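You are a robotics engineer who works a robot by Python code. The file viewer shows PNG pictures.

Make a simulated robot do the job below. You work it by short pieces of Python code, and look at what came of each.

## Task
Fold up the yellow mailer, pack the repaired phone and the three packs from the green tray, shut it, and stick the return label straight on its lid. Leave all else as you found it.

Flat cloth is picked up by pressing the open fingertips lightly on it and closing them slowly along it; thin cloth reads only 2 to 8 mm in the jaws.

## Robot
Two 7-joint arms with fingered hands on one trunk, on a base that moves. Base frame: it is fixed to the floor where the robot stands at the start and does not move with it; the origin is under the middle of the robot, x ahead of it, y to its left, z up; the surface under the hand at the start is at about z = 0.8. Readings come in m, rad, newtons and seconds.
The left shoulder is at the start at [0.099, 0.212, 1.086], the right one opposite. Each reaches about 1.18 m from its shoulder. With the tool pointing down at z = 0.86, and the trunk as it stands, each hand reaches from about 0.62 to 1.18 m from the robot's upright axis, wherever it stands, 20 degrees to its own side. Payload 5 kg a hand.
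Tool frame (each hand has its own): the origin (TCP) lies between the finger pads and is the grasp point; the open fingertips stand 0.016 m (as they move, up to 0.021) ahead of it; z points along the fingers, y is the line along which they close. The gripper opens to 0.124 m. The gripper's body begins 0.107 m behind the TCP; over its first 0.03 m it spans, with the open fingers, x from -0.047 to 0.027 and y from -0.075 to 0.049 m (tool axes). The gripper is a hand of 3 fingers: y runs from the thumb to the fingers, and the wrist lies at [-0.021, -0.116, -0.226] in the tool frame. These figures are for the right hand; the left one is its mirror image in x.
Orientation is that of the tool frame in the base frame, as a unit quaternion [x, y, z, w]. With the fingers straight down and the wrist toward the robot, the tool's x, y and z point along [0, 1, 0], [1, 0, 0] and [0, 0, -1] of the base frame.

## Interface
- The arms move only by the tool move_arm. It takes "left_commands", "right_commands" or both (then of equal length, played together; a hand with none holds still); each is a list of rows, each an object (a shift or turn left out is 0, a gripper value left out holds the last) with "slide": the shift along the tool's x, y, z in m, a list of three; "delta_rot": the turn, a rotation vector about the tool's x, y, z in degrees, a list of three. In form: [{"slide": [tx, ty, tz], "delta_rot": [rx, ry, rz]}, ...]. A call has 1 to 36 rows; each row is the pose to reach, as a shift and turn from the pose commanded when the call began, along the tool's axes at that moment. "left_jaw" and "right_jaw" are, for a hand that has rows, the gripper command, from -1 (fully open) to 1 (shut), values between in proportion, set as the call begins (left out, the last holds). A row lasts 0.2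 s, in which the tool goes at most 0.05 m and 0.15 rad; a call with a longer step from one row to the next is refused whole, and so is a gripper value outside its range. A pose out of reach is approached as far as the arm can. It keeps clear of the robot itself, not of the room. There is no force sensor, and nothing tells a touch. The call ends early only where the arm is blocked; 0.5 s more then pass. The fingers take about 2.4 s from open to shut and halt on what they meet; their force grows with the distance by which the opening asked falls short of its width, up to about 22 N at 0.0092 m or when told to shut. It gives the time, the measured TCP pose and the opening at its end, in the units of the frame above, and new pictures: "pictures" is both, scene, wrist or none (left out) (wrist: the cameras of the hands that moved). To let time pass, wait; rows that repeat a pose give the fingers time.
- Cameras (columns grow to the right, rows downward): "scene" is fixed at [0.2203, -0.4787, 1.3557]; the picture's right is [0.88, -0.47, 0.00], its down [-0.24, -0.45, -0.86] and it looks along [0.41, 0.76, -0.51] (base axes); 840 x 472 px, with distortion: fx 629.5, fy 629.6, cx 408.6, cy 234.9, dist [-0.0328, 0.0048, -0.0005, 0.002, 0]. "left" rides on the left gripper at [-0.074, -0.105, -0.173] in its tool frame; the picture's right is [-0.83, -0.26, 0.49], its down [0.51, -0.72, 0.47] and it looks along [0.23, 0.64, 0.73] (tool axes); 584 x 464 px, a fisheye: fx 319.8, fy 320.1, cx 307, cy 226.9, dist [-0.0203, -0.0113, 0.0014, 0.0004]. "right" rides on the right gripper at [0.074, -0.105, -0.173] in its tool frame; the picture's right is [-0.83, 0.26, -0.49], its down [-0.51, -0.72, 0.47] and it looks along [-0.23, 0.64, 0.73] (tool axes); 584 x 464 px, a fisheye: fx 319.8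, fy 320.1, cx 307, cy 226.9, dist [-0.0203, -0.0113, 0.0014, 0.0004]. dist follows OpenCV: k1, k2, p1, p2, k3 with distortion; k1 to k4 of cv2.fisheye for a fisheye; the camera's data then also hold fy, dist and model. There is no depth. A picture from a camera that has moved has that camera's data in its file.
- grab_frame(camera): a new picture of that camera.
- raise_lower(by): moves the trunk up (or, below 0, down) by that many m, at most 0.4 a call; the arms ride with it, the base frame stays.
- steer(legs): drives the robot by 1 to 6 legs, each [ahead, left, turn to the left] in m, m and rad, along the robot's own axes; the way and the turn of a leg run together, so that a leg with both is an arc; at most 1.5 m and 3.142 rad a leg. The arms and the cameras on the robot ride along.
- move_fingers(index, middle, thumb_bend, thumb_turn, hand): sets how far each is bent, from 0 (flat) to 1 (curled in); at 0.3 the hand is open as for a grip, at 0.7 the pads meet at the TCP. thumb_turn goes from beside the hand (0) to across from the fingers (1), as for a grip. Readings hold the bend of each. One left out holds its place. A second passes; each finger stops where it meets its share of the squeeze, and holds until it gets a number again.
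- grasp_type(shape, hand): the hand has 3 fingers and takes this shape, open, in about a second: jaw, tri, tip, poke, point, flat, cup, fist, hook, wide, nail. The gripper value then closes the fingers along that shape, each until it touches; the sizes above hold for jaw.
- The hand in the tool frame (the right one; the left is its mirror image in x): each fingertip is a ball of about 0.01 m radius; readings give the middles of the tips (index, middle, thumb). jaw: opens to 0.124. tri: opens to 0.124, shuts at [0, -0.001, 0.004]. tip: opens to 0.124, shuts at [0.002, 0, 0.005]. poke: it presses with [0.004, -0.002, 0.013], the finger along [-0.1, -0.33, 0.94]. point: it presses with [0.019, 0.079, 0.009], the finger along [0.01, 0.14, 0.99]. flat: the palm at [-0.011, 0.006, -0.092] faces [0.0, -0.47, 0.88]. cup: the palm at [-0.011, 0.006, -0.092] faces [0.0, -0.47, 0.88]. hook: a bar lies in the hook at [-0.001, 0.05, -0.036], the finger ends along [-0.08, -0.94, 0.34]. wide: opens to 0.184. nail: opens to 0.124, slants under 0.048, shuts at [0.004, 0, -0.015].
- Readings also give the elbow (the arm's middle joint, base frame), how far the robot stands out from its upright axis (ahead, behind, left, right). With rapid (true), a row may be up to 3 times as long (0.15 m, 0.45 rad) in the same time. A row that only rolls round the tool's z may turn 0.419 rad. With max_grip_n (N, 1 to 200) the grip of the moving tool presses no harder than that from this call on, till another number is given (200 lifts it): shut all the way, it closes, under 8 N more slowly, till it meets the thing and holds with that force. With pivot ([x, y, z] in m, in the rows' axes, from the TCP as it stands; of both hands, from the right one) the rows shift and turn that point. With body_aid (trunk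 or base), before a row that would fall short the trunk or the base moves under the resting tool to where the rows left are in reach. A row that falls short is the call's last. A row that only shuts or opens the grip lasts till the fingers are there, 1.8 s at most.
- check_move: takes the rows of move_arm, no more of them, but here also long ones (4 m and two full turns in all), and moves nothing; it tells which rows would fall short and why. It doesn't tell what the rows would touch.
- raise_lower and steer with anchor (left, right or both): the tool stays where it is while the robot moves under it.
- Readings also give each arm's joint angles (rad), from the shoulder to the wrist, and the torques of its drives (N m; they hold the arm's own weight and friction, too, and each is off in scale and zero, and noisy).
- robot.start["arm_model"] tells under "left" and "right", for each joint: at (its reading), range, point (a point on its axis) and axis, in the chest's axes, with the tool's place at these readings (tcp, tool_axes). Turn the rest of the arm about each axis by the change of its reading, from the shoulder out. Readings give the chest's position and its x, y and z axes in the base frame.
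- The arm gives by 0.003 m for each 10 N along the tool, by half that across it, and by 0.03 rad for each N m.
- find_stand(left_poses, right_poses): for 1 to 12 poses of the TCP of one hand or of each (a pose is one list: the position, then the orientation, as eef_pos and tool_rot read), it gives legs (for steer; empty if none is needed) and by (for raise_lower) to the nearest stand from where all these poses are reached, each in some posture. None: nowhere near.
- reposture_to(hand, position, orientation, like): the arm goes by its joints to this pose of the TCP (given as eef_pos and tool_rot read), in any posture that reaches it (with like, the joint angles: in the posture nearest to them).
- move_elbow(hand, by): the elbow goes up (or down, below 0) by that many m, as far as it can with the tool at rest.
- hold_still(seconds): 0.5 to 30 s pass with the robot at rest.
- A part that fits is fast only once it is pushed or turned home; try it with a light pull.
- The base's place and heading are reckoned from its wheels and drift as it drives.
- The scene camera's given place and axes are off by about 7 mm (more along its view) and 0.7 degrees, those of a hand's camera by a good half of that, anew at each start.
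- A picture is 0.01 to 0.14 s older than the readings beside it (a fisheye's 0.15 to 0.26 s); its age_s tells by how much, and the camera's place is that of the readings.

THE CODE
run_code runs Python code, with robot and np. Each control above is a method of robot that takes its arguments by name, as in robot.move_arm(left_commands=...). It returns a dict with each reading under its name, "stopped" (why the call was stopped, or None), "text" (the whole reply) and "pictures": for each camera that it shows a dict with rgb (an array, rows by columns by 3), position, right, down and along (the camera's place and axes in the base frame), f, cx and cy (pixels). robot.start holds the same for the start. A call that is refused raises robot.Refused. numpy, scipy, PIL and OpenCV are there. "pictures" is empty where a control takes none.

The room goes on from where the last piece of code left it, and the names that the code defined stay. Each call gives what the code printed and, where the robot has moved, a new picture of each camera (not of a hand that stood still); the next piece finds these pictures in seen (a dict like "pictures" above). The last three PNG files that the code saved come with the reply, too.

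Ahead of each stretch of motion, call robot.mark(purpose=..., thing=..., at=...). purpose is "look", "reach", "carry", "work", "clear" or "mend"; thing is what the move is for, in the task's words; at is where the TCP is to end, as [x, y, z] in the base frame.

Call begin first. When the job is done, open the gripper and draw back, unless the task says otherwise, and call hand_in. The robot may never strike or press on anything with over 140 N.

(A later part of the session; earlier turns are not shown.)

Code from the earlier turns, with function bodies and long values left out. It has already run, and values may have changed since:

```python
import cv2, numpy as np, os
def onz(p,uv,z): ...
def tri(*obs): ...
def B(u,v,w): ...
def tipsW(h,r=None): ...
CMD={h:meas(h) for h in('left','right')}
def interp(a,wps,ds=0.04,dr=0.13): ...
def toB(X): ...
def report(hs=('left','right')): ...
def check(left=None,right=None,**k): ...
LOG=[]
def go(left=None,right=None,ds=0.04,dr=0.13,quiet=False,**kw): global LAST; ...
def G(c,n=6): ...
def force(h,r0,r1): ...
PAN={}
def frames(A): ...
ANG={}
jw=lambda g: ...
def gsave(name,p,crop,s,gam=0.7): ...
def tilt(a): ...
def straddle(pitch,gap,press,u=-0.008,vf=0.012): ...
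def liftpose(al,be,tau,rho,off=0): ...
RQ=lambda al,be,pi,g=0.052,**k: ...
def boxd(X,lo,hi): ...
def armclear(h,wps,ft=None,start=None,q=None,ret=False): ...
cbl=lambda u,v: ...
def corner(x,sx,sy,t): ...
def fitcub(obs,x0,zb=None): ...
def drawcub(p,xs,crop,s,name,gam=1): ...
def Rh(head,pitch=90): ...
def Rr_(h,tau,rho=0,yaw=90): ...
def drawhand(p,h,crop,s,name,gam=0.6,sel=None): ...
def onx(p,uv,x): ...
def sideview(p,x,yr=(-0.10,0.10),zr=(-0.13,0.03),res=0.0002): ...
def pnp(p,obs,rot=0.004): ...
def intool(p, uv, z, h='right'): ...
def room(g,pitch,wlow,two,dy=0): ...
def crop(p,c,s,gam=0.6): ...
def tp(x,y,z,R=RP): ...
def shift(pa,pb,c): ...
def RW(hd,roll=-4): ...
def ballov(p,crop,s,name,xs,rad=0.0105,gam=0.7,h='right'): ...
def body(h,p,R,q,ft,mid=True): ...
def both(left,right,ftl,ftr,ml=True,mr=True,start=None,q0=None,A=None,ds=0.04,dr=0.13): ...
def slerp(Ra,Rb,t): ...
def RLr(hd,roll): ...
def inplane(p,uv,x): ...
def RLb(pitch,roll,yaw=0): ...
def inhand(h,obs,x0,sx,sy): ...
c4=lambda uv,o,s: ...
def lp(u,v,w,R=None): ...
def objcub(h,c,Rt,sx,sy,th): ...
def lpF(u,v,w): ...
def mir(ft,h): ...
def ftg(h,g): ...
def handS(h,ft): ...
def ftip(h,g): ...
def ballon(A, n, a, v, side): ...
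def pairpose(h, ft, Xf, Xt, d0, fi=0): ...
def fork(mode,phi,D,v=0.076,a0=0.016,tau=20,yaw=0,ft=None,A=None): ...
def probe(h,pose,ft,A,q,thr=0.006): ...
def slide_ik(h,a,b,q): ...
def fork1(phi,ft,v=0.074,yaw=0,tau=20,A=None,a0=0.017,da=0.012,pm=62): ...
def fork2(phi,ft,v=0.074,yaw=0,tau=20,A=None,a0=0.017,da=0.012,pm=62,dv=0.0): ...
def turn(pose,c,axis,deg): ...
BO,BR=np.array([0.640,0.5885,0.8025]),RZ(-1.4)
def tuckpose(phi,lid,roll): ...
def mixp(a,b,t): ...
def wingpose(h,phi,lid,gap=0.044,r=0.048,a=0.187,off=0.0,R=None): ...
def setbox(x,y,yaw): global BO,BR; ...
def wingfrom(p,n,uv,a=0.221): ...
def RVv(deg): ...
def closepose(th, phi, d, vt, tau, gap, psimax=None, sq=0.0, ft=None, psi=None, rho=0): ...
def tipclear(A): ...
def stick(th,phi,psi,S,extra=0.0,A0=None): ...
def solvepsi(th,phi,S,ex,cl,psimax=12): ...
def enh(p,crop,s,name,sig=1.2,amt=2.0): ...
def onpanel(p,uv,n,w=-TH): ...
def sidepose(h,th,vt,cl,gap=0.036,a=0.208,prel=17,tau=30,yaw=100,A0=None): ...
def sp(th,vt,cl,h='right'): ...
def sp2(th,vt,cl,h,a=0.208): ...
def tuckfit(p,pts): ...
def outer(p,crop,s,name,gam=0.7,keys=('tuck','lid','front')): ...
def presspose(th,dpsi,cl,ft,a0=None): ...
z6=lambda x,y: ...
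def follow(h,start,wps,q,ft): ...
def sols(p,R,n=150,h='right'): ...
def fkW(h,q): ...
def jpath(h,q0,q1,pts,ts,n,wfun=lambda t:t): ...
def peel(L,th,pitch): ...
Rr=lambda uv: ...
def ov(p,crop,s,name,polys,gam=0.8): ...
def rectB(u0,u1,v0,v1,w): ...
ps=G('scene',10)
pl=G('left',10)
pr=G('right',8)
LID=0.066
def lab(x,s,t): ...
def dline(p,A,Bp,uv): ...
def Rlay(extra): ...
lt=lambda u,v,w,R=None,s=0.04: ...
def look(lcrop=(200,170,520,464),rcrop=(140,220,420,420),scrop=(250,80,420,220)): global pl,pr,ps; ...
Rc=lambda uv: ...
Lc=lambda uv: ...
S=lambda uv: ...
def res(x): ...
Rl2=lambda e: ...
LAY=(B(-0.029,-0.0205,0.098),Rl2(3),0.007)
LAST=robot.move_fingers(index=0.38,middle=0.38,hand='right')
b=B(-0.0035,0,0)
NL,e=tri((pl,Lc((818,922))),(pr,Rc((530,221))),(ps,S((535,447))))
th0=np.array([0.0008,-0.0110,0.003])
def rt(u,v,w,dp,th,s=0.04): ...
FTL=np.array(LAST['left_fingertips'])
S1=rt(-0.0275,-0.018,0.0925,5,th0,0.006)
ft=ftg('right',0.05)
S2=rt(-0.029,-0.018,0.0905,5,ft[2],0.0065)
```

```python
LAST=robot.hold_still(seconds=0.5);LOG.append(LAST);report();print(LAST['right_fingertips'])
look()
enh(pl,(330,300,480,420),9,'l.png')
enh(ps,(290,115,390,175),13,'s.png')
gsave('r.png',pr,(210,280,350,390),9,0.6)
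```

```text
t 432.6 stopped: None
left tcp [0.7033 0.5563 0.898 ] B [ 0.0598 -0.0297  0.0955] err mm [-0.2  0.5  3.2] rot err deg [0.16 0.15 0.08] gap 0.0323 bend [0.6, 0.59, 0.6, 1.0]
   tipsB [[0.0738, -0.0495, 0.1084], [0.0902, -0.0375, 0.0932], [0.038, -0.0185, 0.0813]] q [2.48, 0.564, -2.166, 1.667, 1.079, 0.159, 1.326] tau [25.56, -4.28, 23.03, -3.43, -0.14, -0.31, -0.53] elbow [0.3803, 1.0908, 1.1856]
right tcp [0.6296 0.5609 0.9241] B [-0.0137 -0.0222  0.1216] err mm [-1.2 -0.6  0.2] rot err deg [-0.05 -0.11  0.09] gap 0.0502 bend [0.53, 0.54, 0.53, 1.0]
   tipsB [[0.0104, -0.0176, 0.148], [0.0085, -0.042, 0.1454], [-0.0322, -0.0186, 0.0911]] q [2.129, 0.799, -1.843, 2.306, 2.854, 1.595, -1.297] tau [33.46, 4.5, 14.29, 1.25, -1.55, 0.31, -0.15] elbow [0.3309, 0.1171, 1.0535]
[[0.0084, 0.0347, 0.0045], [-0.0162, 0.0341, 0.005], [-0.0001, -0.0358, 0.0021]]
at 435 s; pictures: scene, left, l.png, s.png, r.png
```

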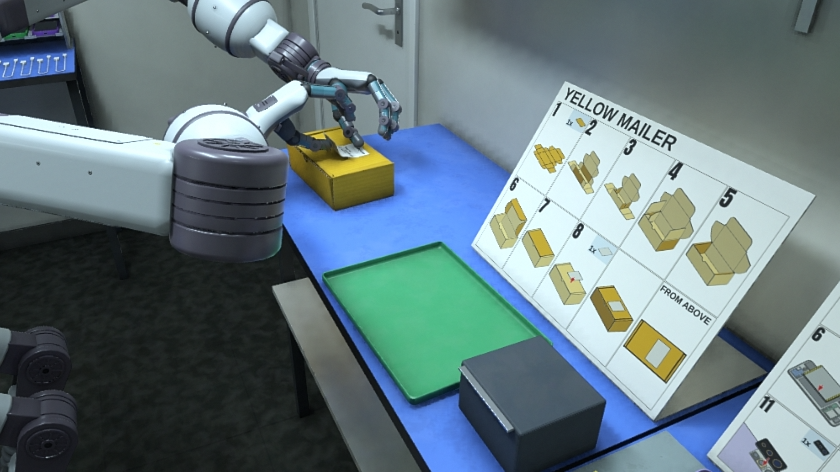

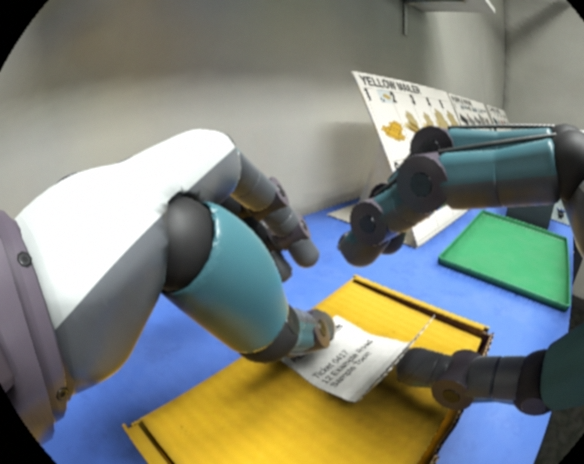

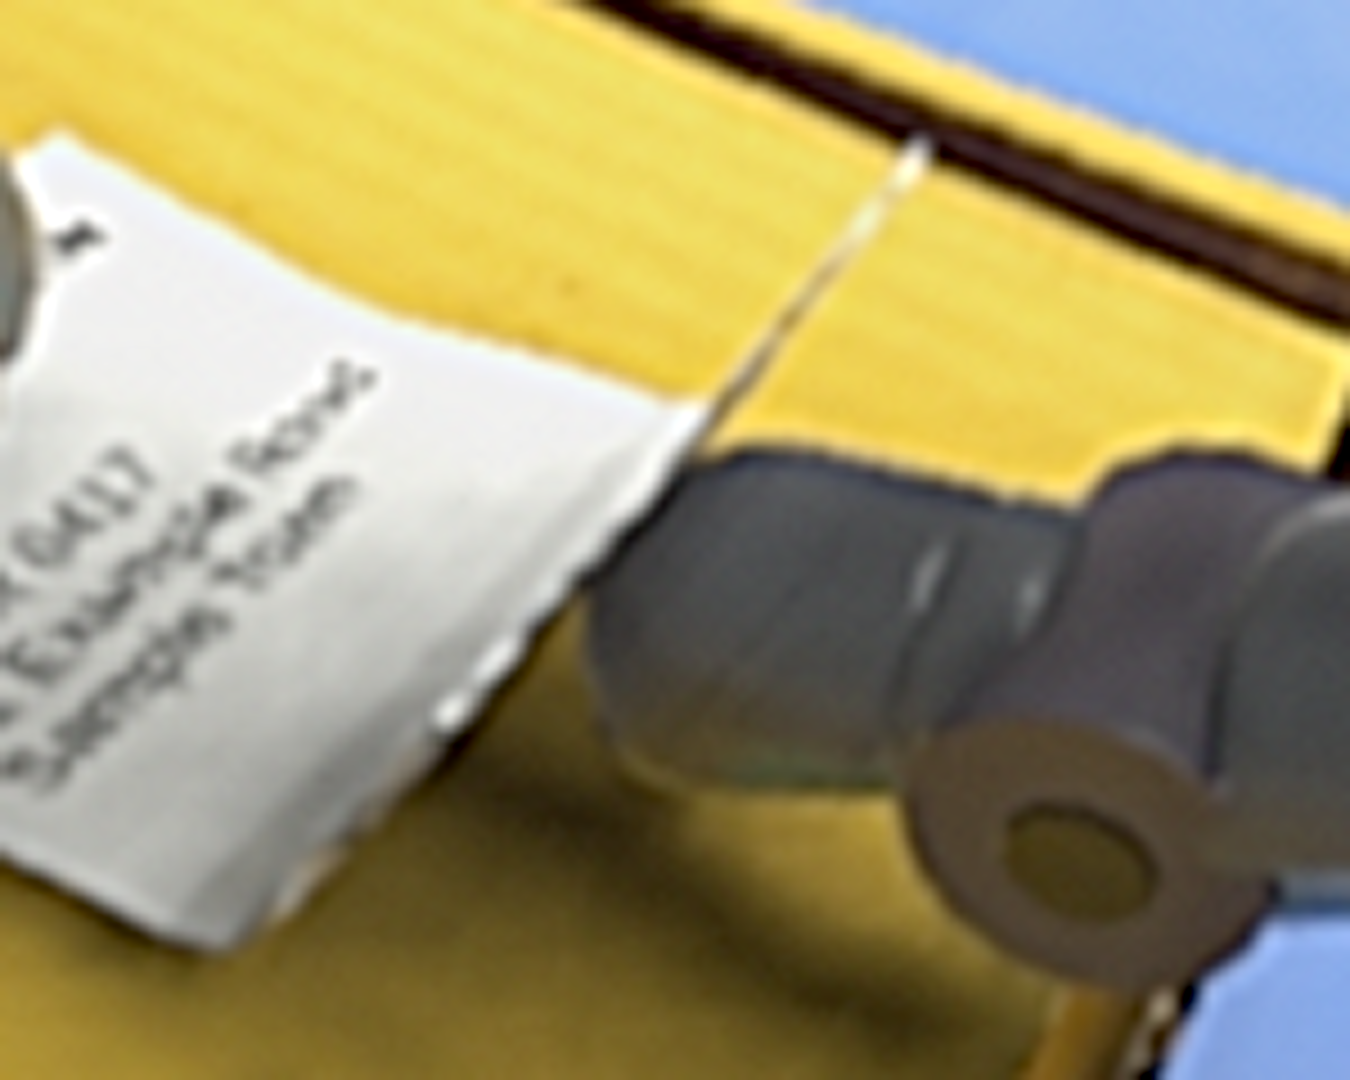

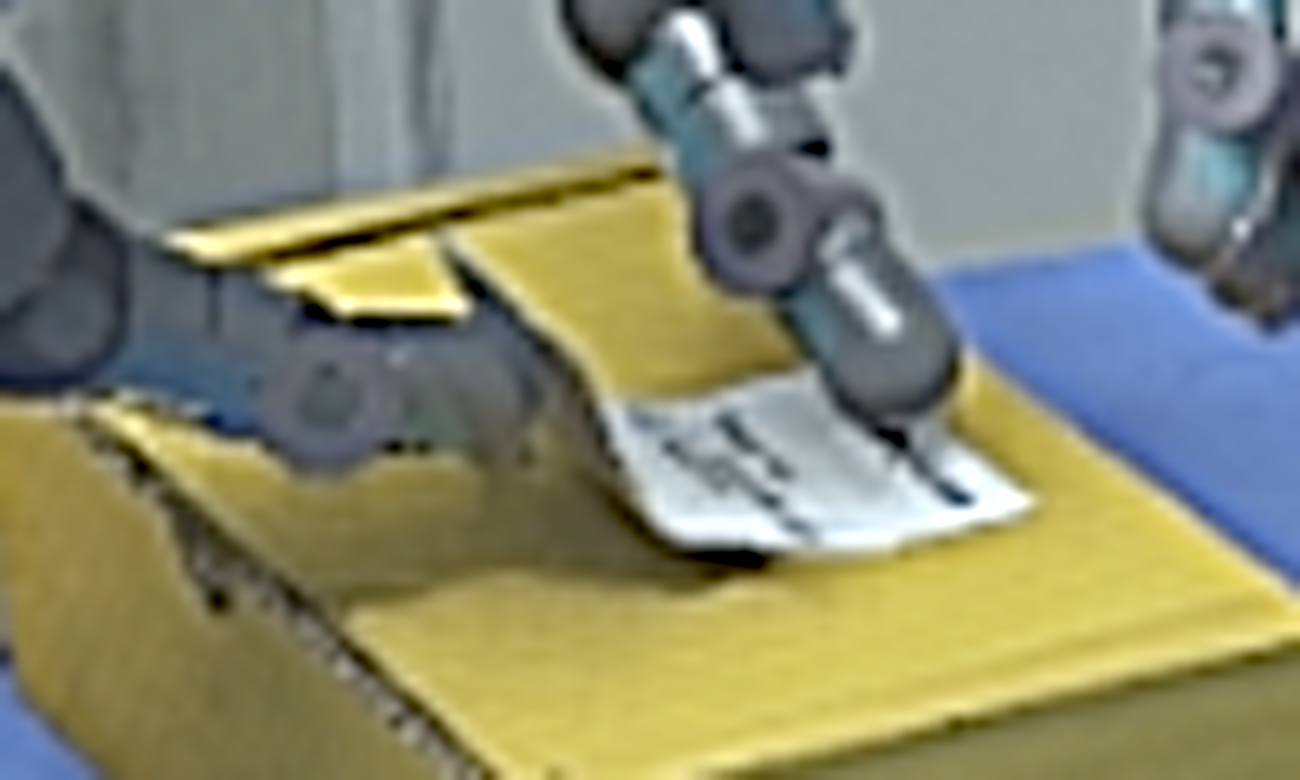

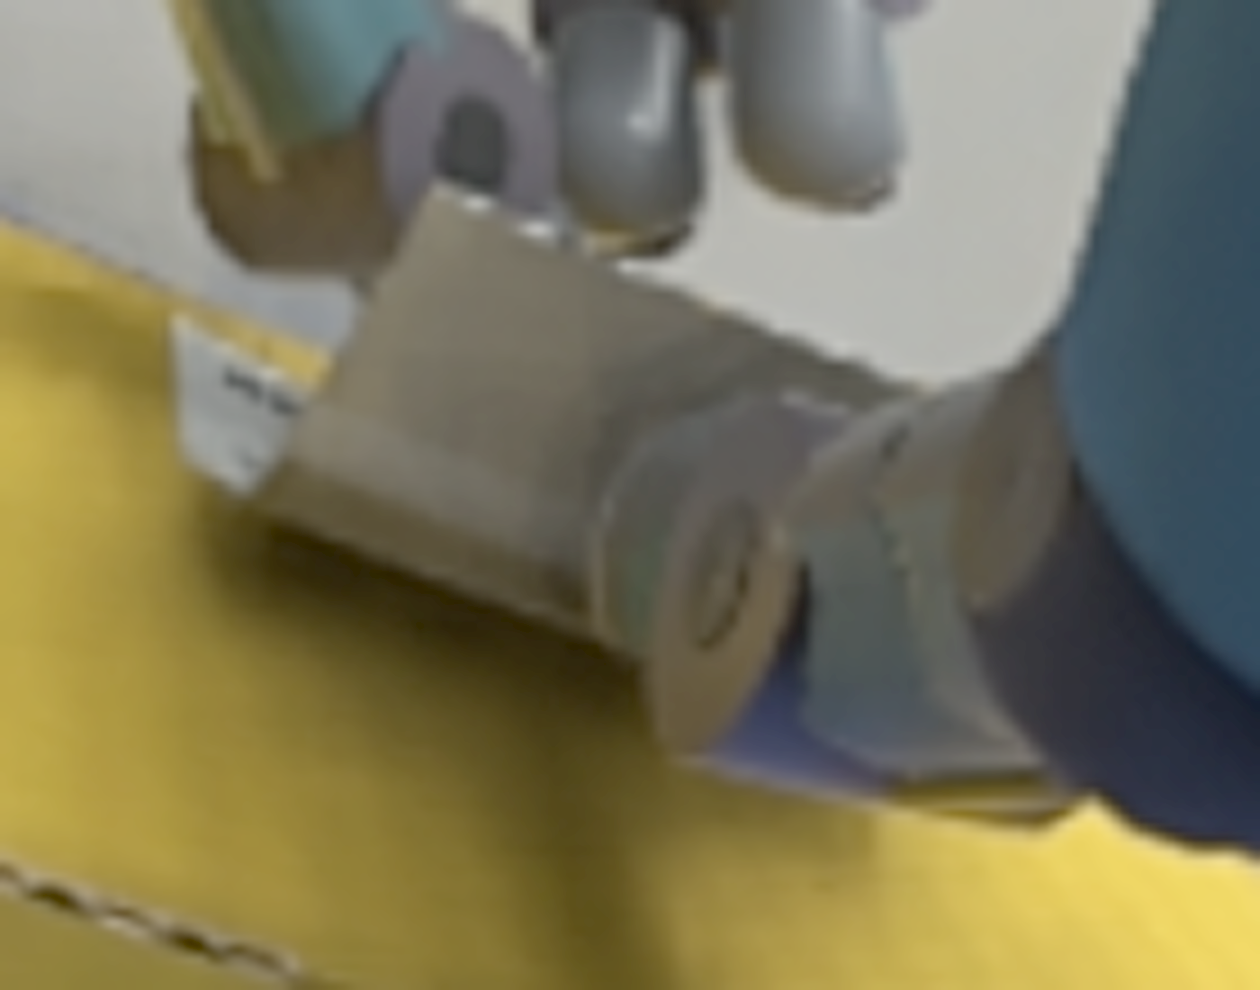

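```python
F=frames(ANG)
for k in ('tuck','wingL','lid'):
    Rp,t=F[k];o=PAN[k]['out'];X=np.c_[o[:,:2],np.zeros(len(o))]@Rp.T+t;print(k,X.min(0).round(4),X.max(0).round(4))
idx=[i for i,r in enumerate(LOG) if 380<r['clock']<392]
for i in idx:
    r=LOG[i];print(r['clock'],toB(tipsW('right',r)[1]).round(4),r['right_fingertips'][1],force('right',LOG[idx[-1]],r))
free=[r for r in LOG if abs(r['clock']-419.8)<0.05][0]
print('left now',force('left',free,LAST))
FTL=np.array(LAST['left_fingertips'])
for g in (0.08,0.1,0.124):
  for dp in (5,15):
    ft=ftg('right',g);P_=rt(-0.032,-0.018,0.086,dp,ft[2]);print(g,dp,end=' ');both(None,[P_],FTL,ft,start={'left':CMD['left'],'right':P_})
check(right=[rt(-0.032,-0.018,0.086,15,ftg('right',0.124)[2])])
```

```text
tuck [-0.0592 -0.092   0.0033] [-0.0581  0.092   0.0653]
wingL [-0.0533  0.0949  0.0053] [0.0577 0.097  0.0673]
lid [-0.0603 -0.0975  0.0642] [0.0597 0.0975 0.0663]
381.5 [ 0.0079 -0.0127  0.1253] [-0.0149, 0.0339, 0.0044] [ 2.3 -0.3 -2.2]
382.8 [ 0.0061 -0.0123  0.1237] [-0.0151, 0.0317, 0.0054] [ 2.7  0.4 -1.9]
384.0 [ 0.0063 -0.0134  0.1261] [-0.0155, 0.03, 0.0057] [ 0.7 -1.2 -1.8]
385.6 [ 0.0063 -0.0138  0.1271] [-0.0154, 0.0307, 0.0048] [-3.3 -3.1 -3.5]
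387.3 [-0.0079 -0.0129  0.11  ] [-0.0154, 0.0307, 0.0048] [-18.7 -12.5  -2.8]
388.3 [-0.001  -0.0121  0.1027] [-0.0154, 0.0335, 0.0048] [-4.4 -2.9 -4.7]
389.5 [-0.0021 -0.0122  0.0788] [-0.0158, 0.0383, 0.0055] [-1.1 -1.2 -2.5]
390.5 [-0.0023 -0.013   0.0777] [-0.0163, 0.0372, 0.005] [-1.4  0.2 -4.5]
391.7 [-0.006  -0.0125  0.0932] [-0.0156, 0.0347, 0.0045] [0. 0. 0.]
left now [ 3.4 -0.7 -8. ]
0.08 5 {'left': 1, 'right': 1} {'l-back': (12, 'thumbtip', 0), 'l-lid': (0, 'thumbtip', 0), 'r-front': (17, 'thumb2', 0), 'r-lid': (9, 'thumbtip', 0), 'r-tuck': (17, 'thumbtip', 0)} margins {'left': np.float64(0.4), 'right': np.float64(0.0)} {'left': [2.47, 0.56, -2.16, 1.66, 1.08, 0.16, 1.32], 'right': [2.1, 0.81, -1.79, 2.3, 2.86, 1.57, -1.33]}
0.08 15 {'left': 1, 'right': 1} {'l-back': (12, 'thumbtip', 0), 'l-lid': (0, 'thumbtip', 0), 'r-front': (21, 'thumb2', 0), 'r-lid': (9, 'thumbtip', 0), 'r-tuck': (20, 'thumbtip', 0)} margins {'left': np.float64(0.4), 'right': np.float64(-0.04)} {'left': [2.47, 0.56, -2.16, 1.66, 1.08, 0.16, 1.32], 'right': [1.44, 0.68, -0.93, 2.29, 2.86, 1.46, -1.96]}
0.1 5 {'left': 1, 'right': 1} {'l-back': (12, 'thumbtip', 0), 'l-lid': (0, 'thumbtip', 0), 'r-front': (22, 'thumb2', 0), 'r-lid': (9, 'thumbtip', 0), 'r-tuck': (20, 'thumbtip', 0)} margins {'left': np.float64(0.4), 'right': np.float64(-0.0)} {'left': [2.47, 0.56, -2.16, 1.66, 1.08, 0.16, 1.32], 'right': [2.06, 0.82, -1.72, 2.29, 2.86, 1.55, -1.37]}
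0.1 15 {'left': 1, 'right': 1} {'l-back': (12, 'thumbtip', 0), 'l-lid': (0, 'thumbtip', 0), 'r-front': (25, 'thumbtip', 0), 'r-lid': (9, 'thumbtip', 0), 'r-tuck': (22, 'thumbtip', 0), 'l-r': (20, 'index1/indextip', 0)} margins {'left': np.float64(0.4), 'right': np.float64(-0.04)} {'left': [2.47, 0.56, -2.16, 1.66, 1.08, 0.16, 1.32], 'right': [1.41, 0.65, -0.87, 2.27, 2.86, 1.44, -2.02]}
0.124 5 {'left': 1, 'right': 1} {'l-back': (12, 'thumbtip', 0), 'l-lid': (0, 'thumbtip', 0), 'r-front': (27, 'thumbtip', 0), 'r-lid': (9, 'thumbtip', 0), 'r-tuck': (23, 'thumbtip', 0)} margins {'left': np.float64(0.4), 'right': np.float64(-0.01)} {'left': [2.47, 0.56, -2.16, 1.66, 1.08, 0.16, 1.32], 'right': [2.02, 0.82, -1.64, 2.28, 2.86, 1.52, -1.42]}
0.124 15 {'left': 1, 'right': 1} {'l-back': (12, 'thumbtip', 0), 'l-lid': (0, 'thumbtip', 0), 'r-front': (27, 'thumbtip', 0), 'r-lid': (9, 'thumbtip', 0), 'r-tuck': (23, 'thumbtip', 0), 'l-r': (15, 'index1/indextip', 0)} margins {'left': np.float64(0.4), 'right': np.float64(-0.04)} {'left': [2.47, 0.56, -2.16, 1.66, 1.08, 0.16, 1.32], 'right': [1.38, 0.61, -0.81, 2.26, 2.86, 1.43, -2.08]}
2 rows: every row is in reach
right fingertips at the last pose, as now bent (base frame): [[0.688, 0.565, 0.963], [0.686, 0.54, 0.961], [0.636, 0.562, 0.914]]
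at 439 s; pictures: scene
```

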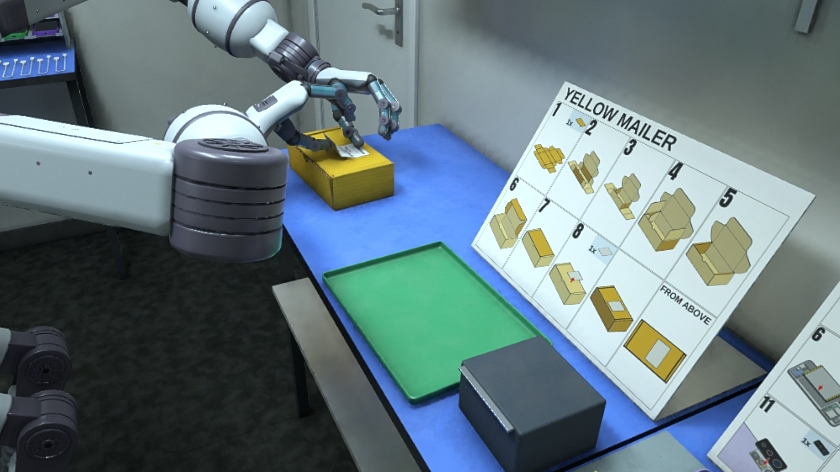

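```python
ft=ftg('right',0.124)
S3=rt(-0.036,-0.018,0.089,10,ft[2])
a=CMD['right'];RW=[mixp(a,S3[:2],t) for t in np.linspace(0,1,6)[1:]]
PRS2=(CMD['left'][0]+[0,0,-0.003],CMD['left'][1])
robot.mark(purpose='mend',thing='return label',at=S3[0].tolist())
go(left=[PRS2],right=RW,right_jaw=jw(0.124))
print(LAST['right_fingertips'],LAST['left_fingertips'],force('left',free,LAST))
def look2(n=3):
    global ps,pl,pr
    ps=G('scene',n);pl=G('left',n);pr=G('right',n)
    polys=[(rectB(-0.060,0.062,-0.0975,0.0975,0.065),(255,0,0)),(rectB(-0.045,0.047,-0.0507,0.0107,LID),(0,255,255))]
    ov(ps,(270,90,410,200),9,'s.png',polys);ov(pl,(250,250,520,464),5,'l.png',polys);ov(pr,(120,250,400,464),4,'r.png',polys)
look2()
```

```text
t 440.2 stopped: None
left tcp [0.7016 0.5553 0.8973] B [ 0.0581 -0.0307  0.0948] err mm [-1.9 -0.5  5.5] rot err deg [0.18 0.19 0.18] gap 0.0348 bend [0.6, 0.59, 0.59, 1.0]
   tipsB [[0.0721, -0.0504, 0.1077], [0.0885, -0.0384, 0.0925], [0.0371, -0.0203, 0.0821]] q [2.482, 0.564, -2.166, 1.669, 1.077, 0.157, 1.326] tau [24.05, -5.96, 21.03, -2.18, -0.51, -0.6, -0.42] elbow [0.3809, 1.0912, 1.1826]
right tcp [0.65   0.5583 0.9503] B [ 0.0066 -0.0256  0.1478] err mm [-0.9 -0.   1.8] rot err deg [-0.09  0.2   0.1 ] gap 0.1228 bend [0.31, 0.3, 0.1, 0.98]
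   tipsB [[0.0543, -0.0235, 0.1993], [0.0556, -0.0493, 0.1991], [-0.0478, -0.0144, 0.0859]] q [1.363, 0.634, -0.834, 2.285, 2.873, 1.389, -2.037] tau [31.08, 8.99, 11.63, 5.79, -1.09, -1.51, 0.0] elbow [0.2618, 0.175, 0.8025]
[[0.0095, 0.0695, 0.0032], [-0.016, 0.0729, 0.0049], [0.0025, -0.0831, -0.0019]] [[-0.0089, 0.0257, 0.0036], [0.0164, 0.0264, 0.0048], [-0.0004, -0.0264, 0.0033]] [  2.4  -1.9 -10.8]
at 441 s; pictures: scene, right, s.png, l.png, r.png
```

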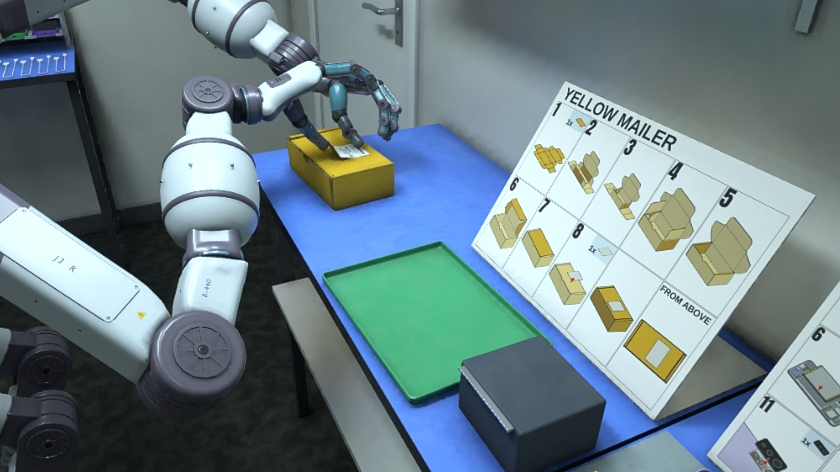

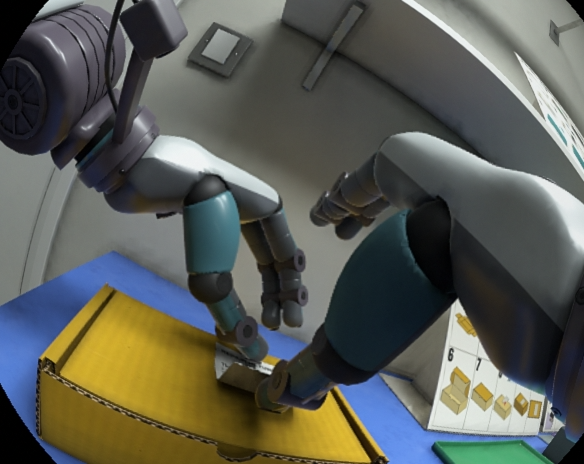

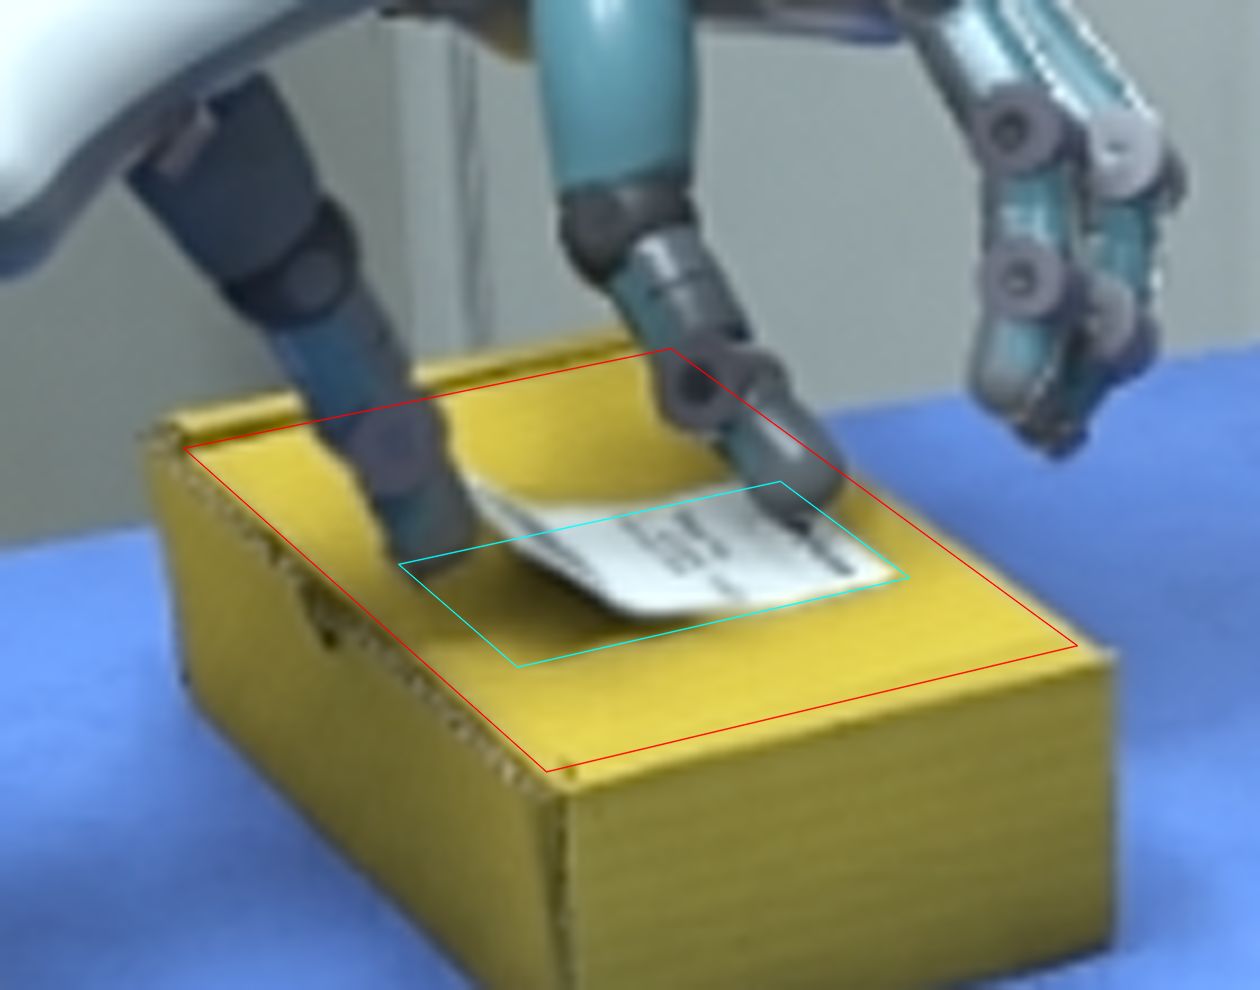

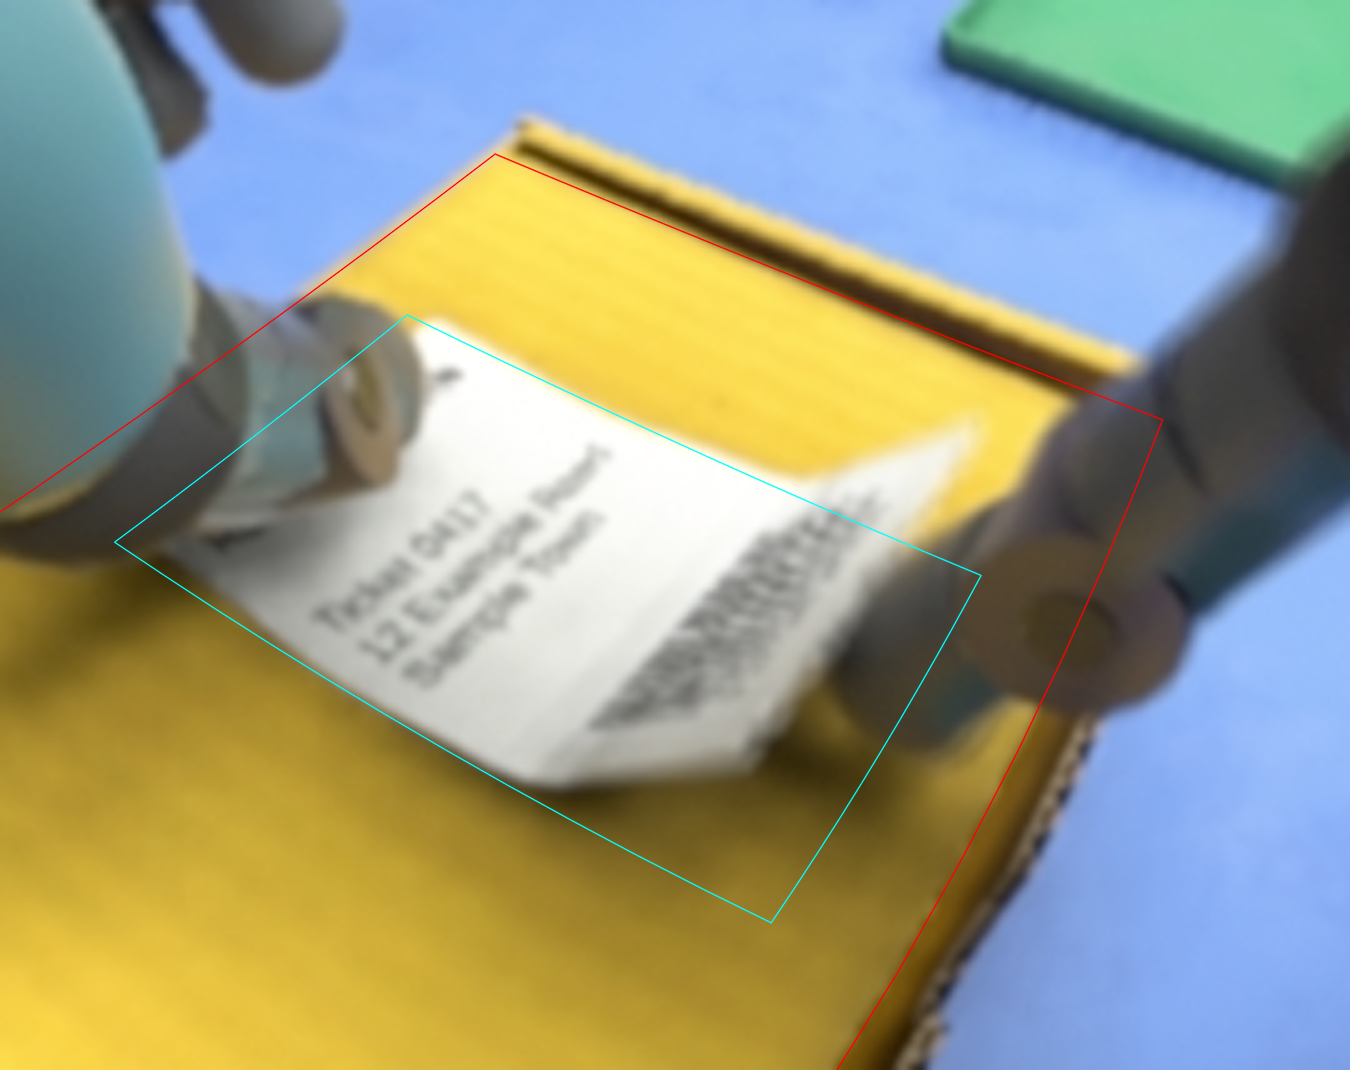

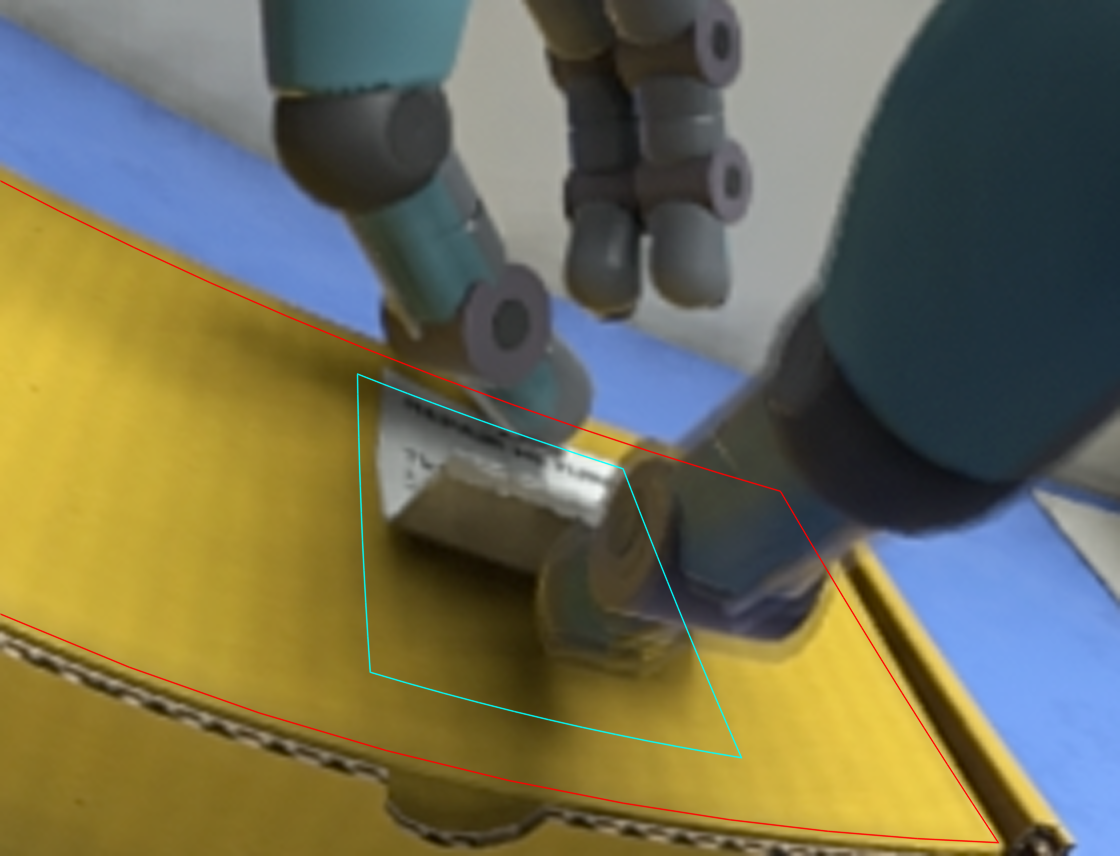

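```python
S4=(CMD['right'][0]+BR@[-0.012,0,-0.001],CMD['right'][1],0.004)
check(right=[S4])
robot.mark(purpose='clear',thing='return label',at=S4[0].tolist())
go(right=[S4])
print(LAST['right_fingertips'],LAST['left_fingertips'],force('left',free,LAST))
look2()
```

```text
4 rows: every row is in reach
right fingertips at the last pose, as now bent (base frame): [[0.687, 0.561, 0.998], [0.688, 0.536, 0.999], [0.598, 0.564, 0.896]]
t 446.4 stopped: None
right tcp [0.6374 0.5583 0.9488] B [-0.006  -0.0251  0.1463] err mm [-1.5  0.4  1.3] rot err deg [ 0.01 -0.06  0.05] gap 0.1234 bend [0.31, 0.3, 0.33, 0.97]
   tipsB [[0.0426, -0.0243, 0.1967], [0.0428, -0.0489, 0.1978], [-0.0506, -0.0171, 0.0898]] q [1.349, 0.639, -0.838, 2.314, 2.855, 1.41, -2.033] tau [30.74, 9.63, 11.58, 5.54, -1.28, -1.22, -0.1] elbow [0.2574, 0.1764, 0.8006]
[[0.0084, 0.0693, 0.0049], [-0.016, 0.0729, 0.0049], [0.0004, -0.0724, 0.0018]] [[-0.0089, 0.0257, 0.0036], [0.0164, 0.0264, 0.0048], [-0.0006, -0.0287, 0.0038]] [  3.3  -1.4 -12.1]
at 447 s; pictures: scene, right, s.png, l.png, r.png
```

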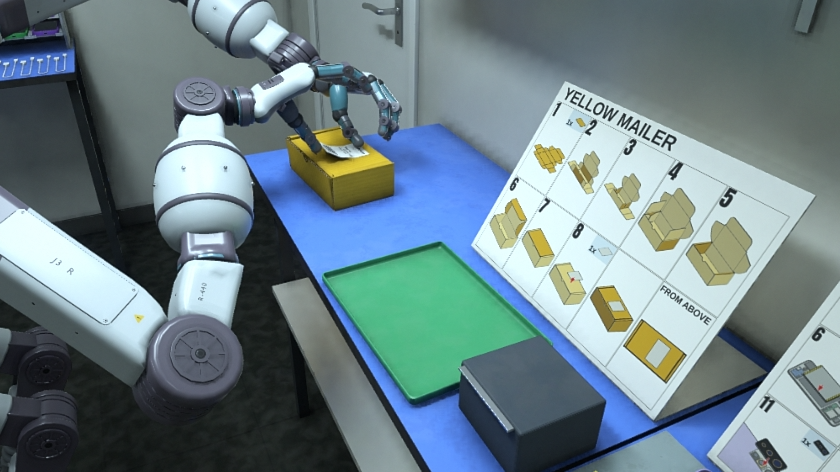

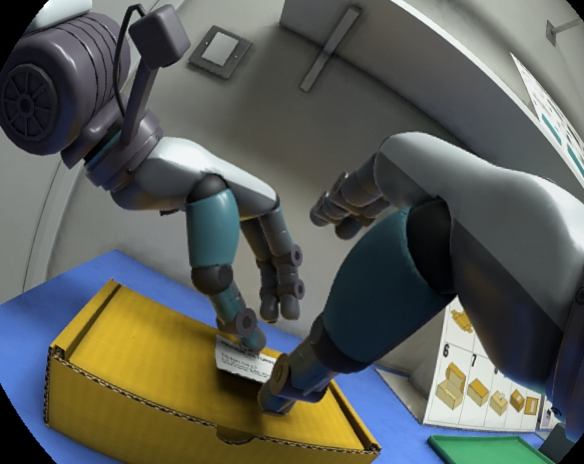

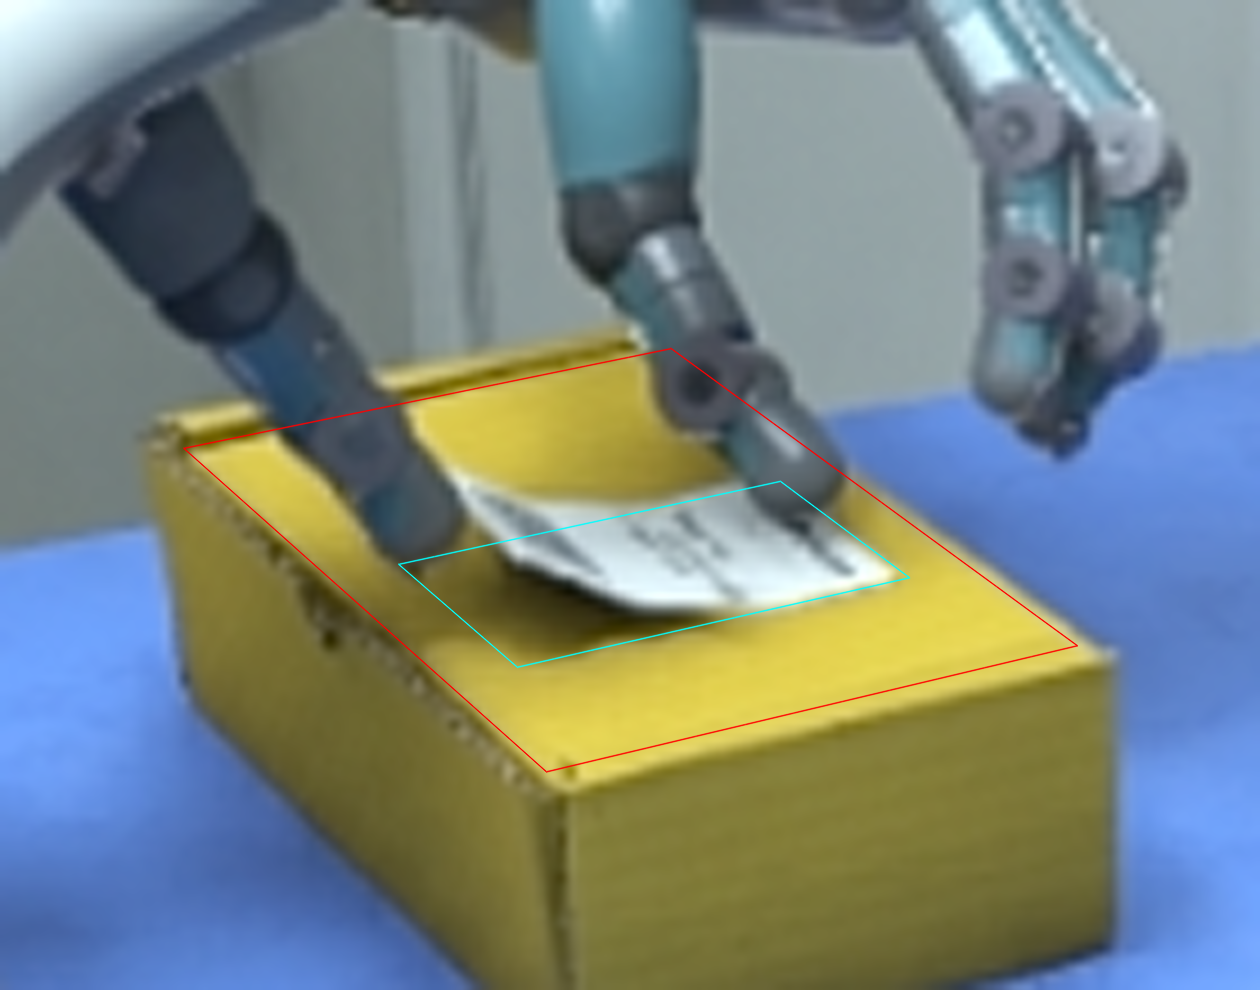

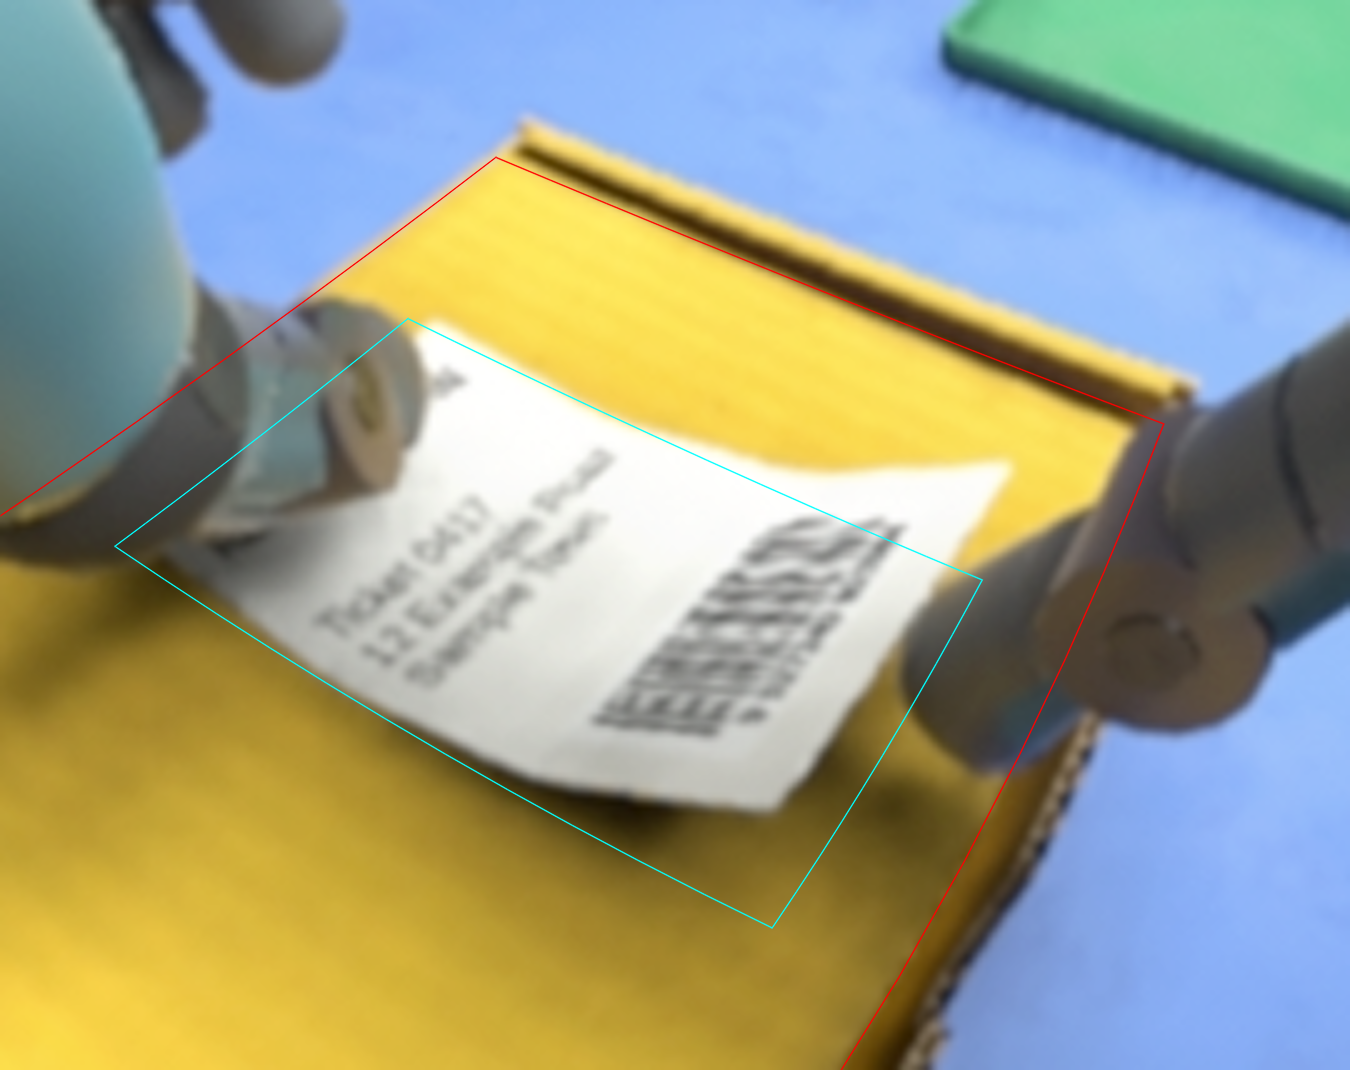

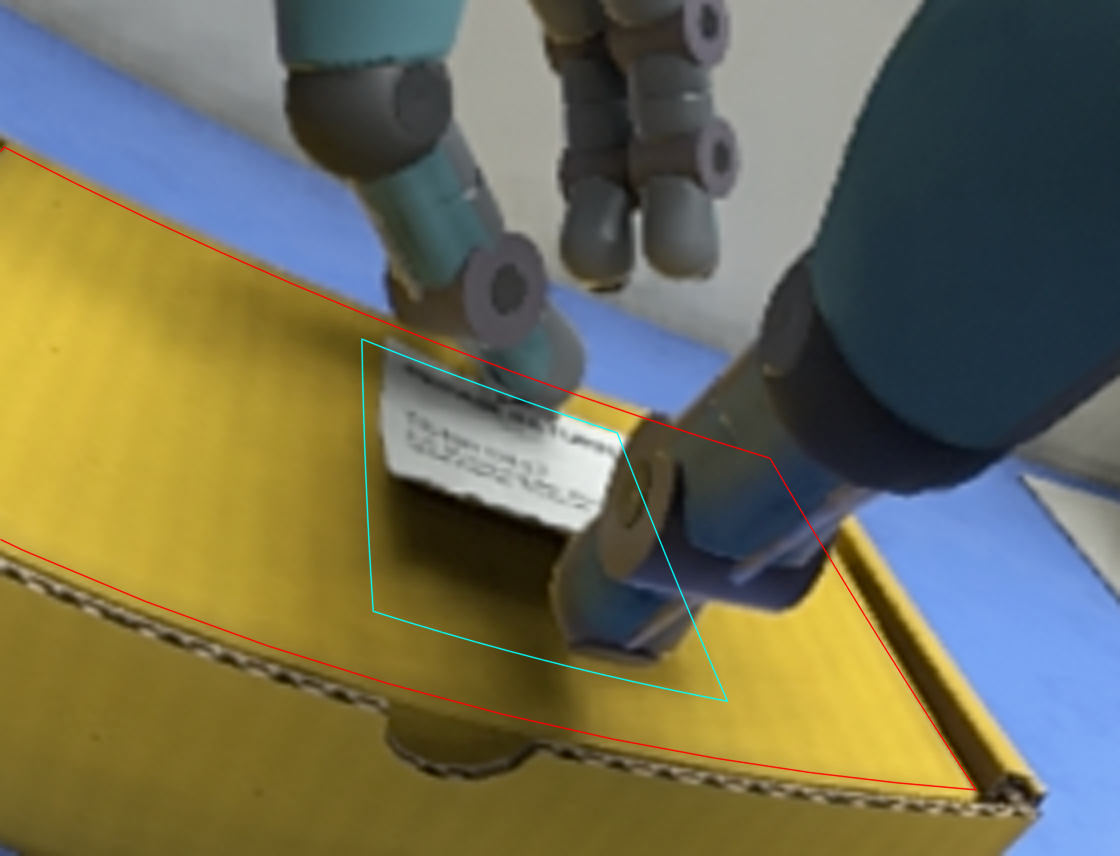

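```python
S5=(CMD['right'][0]+BR@[-0.012,0,-0.002],CMD['right'][1],0.004)
robot.mark(purpose='clear',thing='return label',at=S5[0].tolist())
go(right=[S5])
print(LAST['right_fingertips'],LAST['left_fingertips'],force('left',free,LAST))
look2()
```

```text
t 448.3 stopped: None
right tcp [0.6279 0.5567 0.9458] B [-0.0155 -0.0263  0.1433] err mm [ 1.  -0.7  0.3] rot err deg [ 0.01 -0.06  0.05] gap 0.1211 bend [0.31, 0.3, 0.31, 0.97]
   tipsB [[0.033, -0.0255, 0.1937], [0.0332, -0.0501, 0.1948], [-0.0602, -0.0183, 0.0868]] q [1.335, 0.646, -0.841, 2.337, 2.845, 1.419, -2.03] tau [30.05, 10.05, 11.72, 5.34, -1.26, -1.37, -0.14] elbow [0.2524, 0.172, 0.7983]
[[0.0084, 0.0693, 0.0049], [-0.016, 0.0729, 0.0049], [0.0004, -0.0724, 0.0018]] [[-0.0089, 0.0257, 0.0036], [0.0164, 0.0264, 0.0048], [0.0002, -0.0277, 0.0042]] [  1.1  -0.6 -11.5]
at 449 s; pictures: scene, right, s.png, l.png, r.png
```

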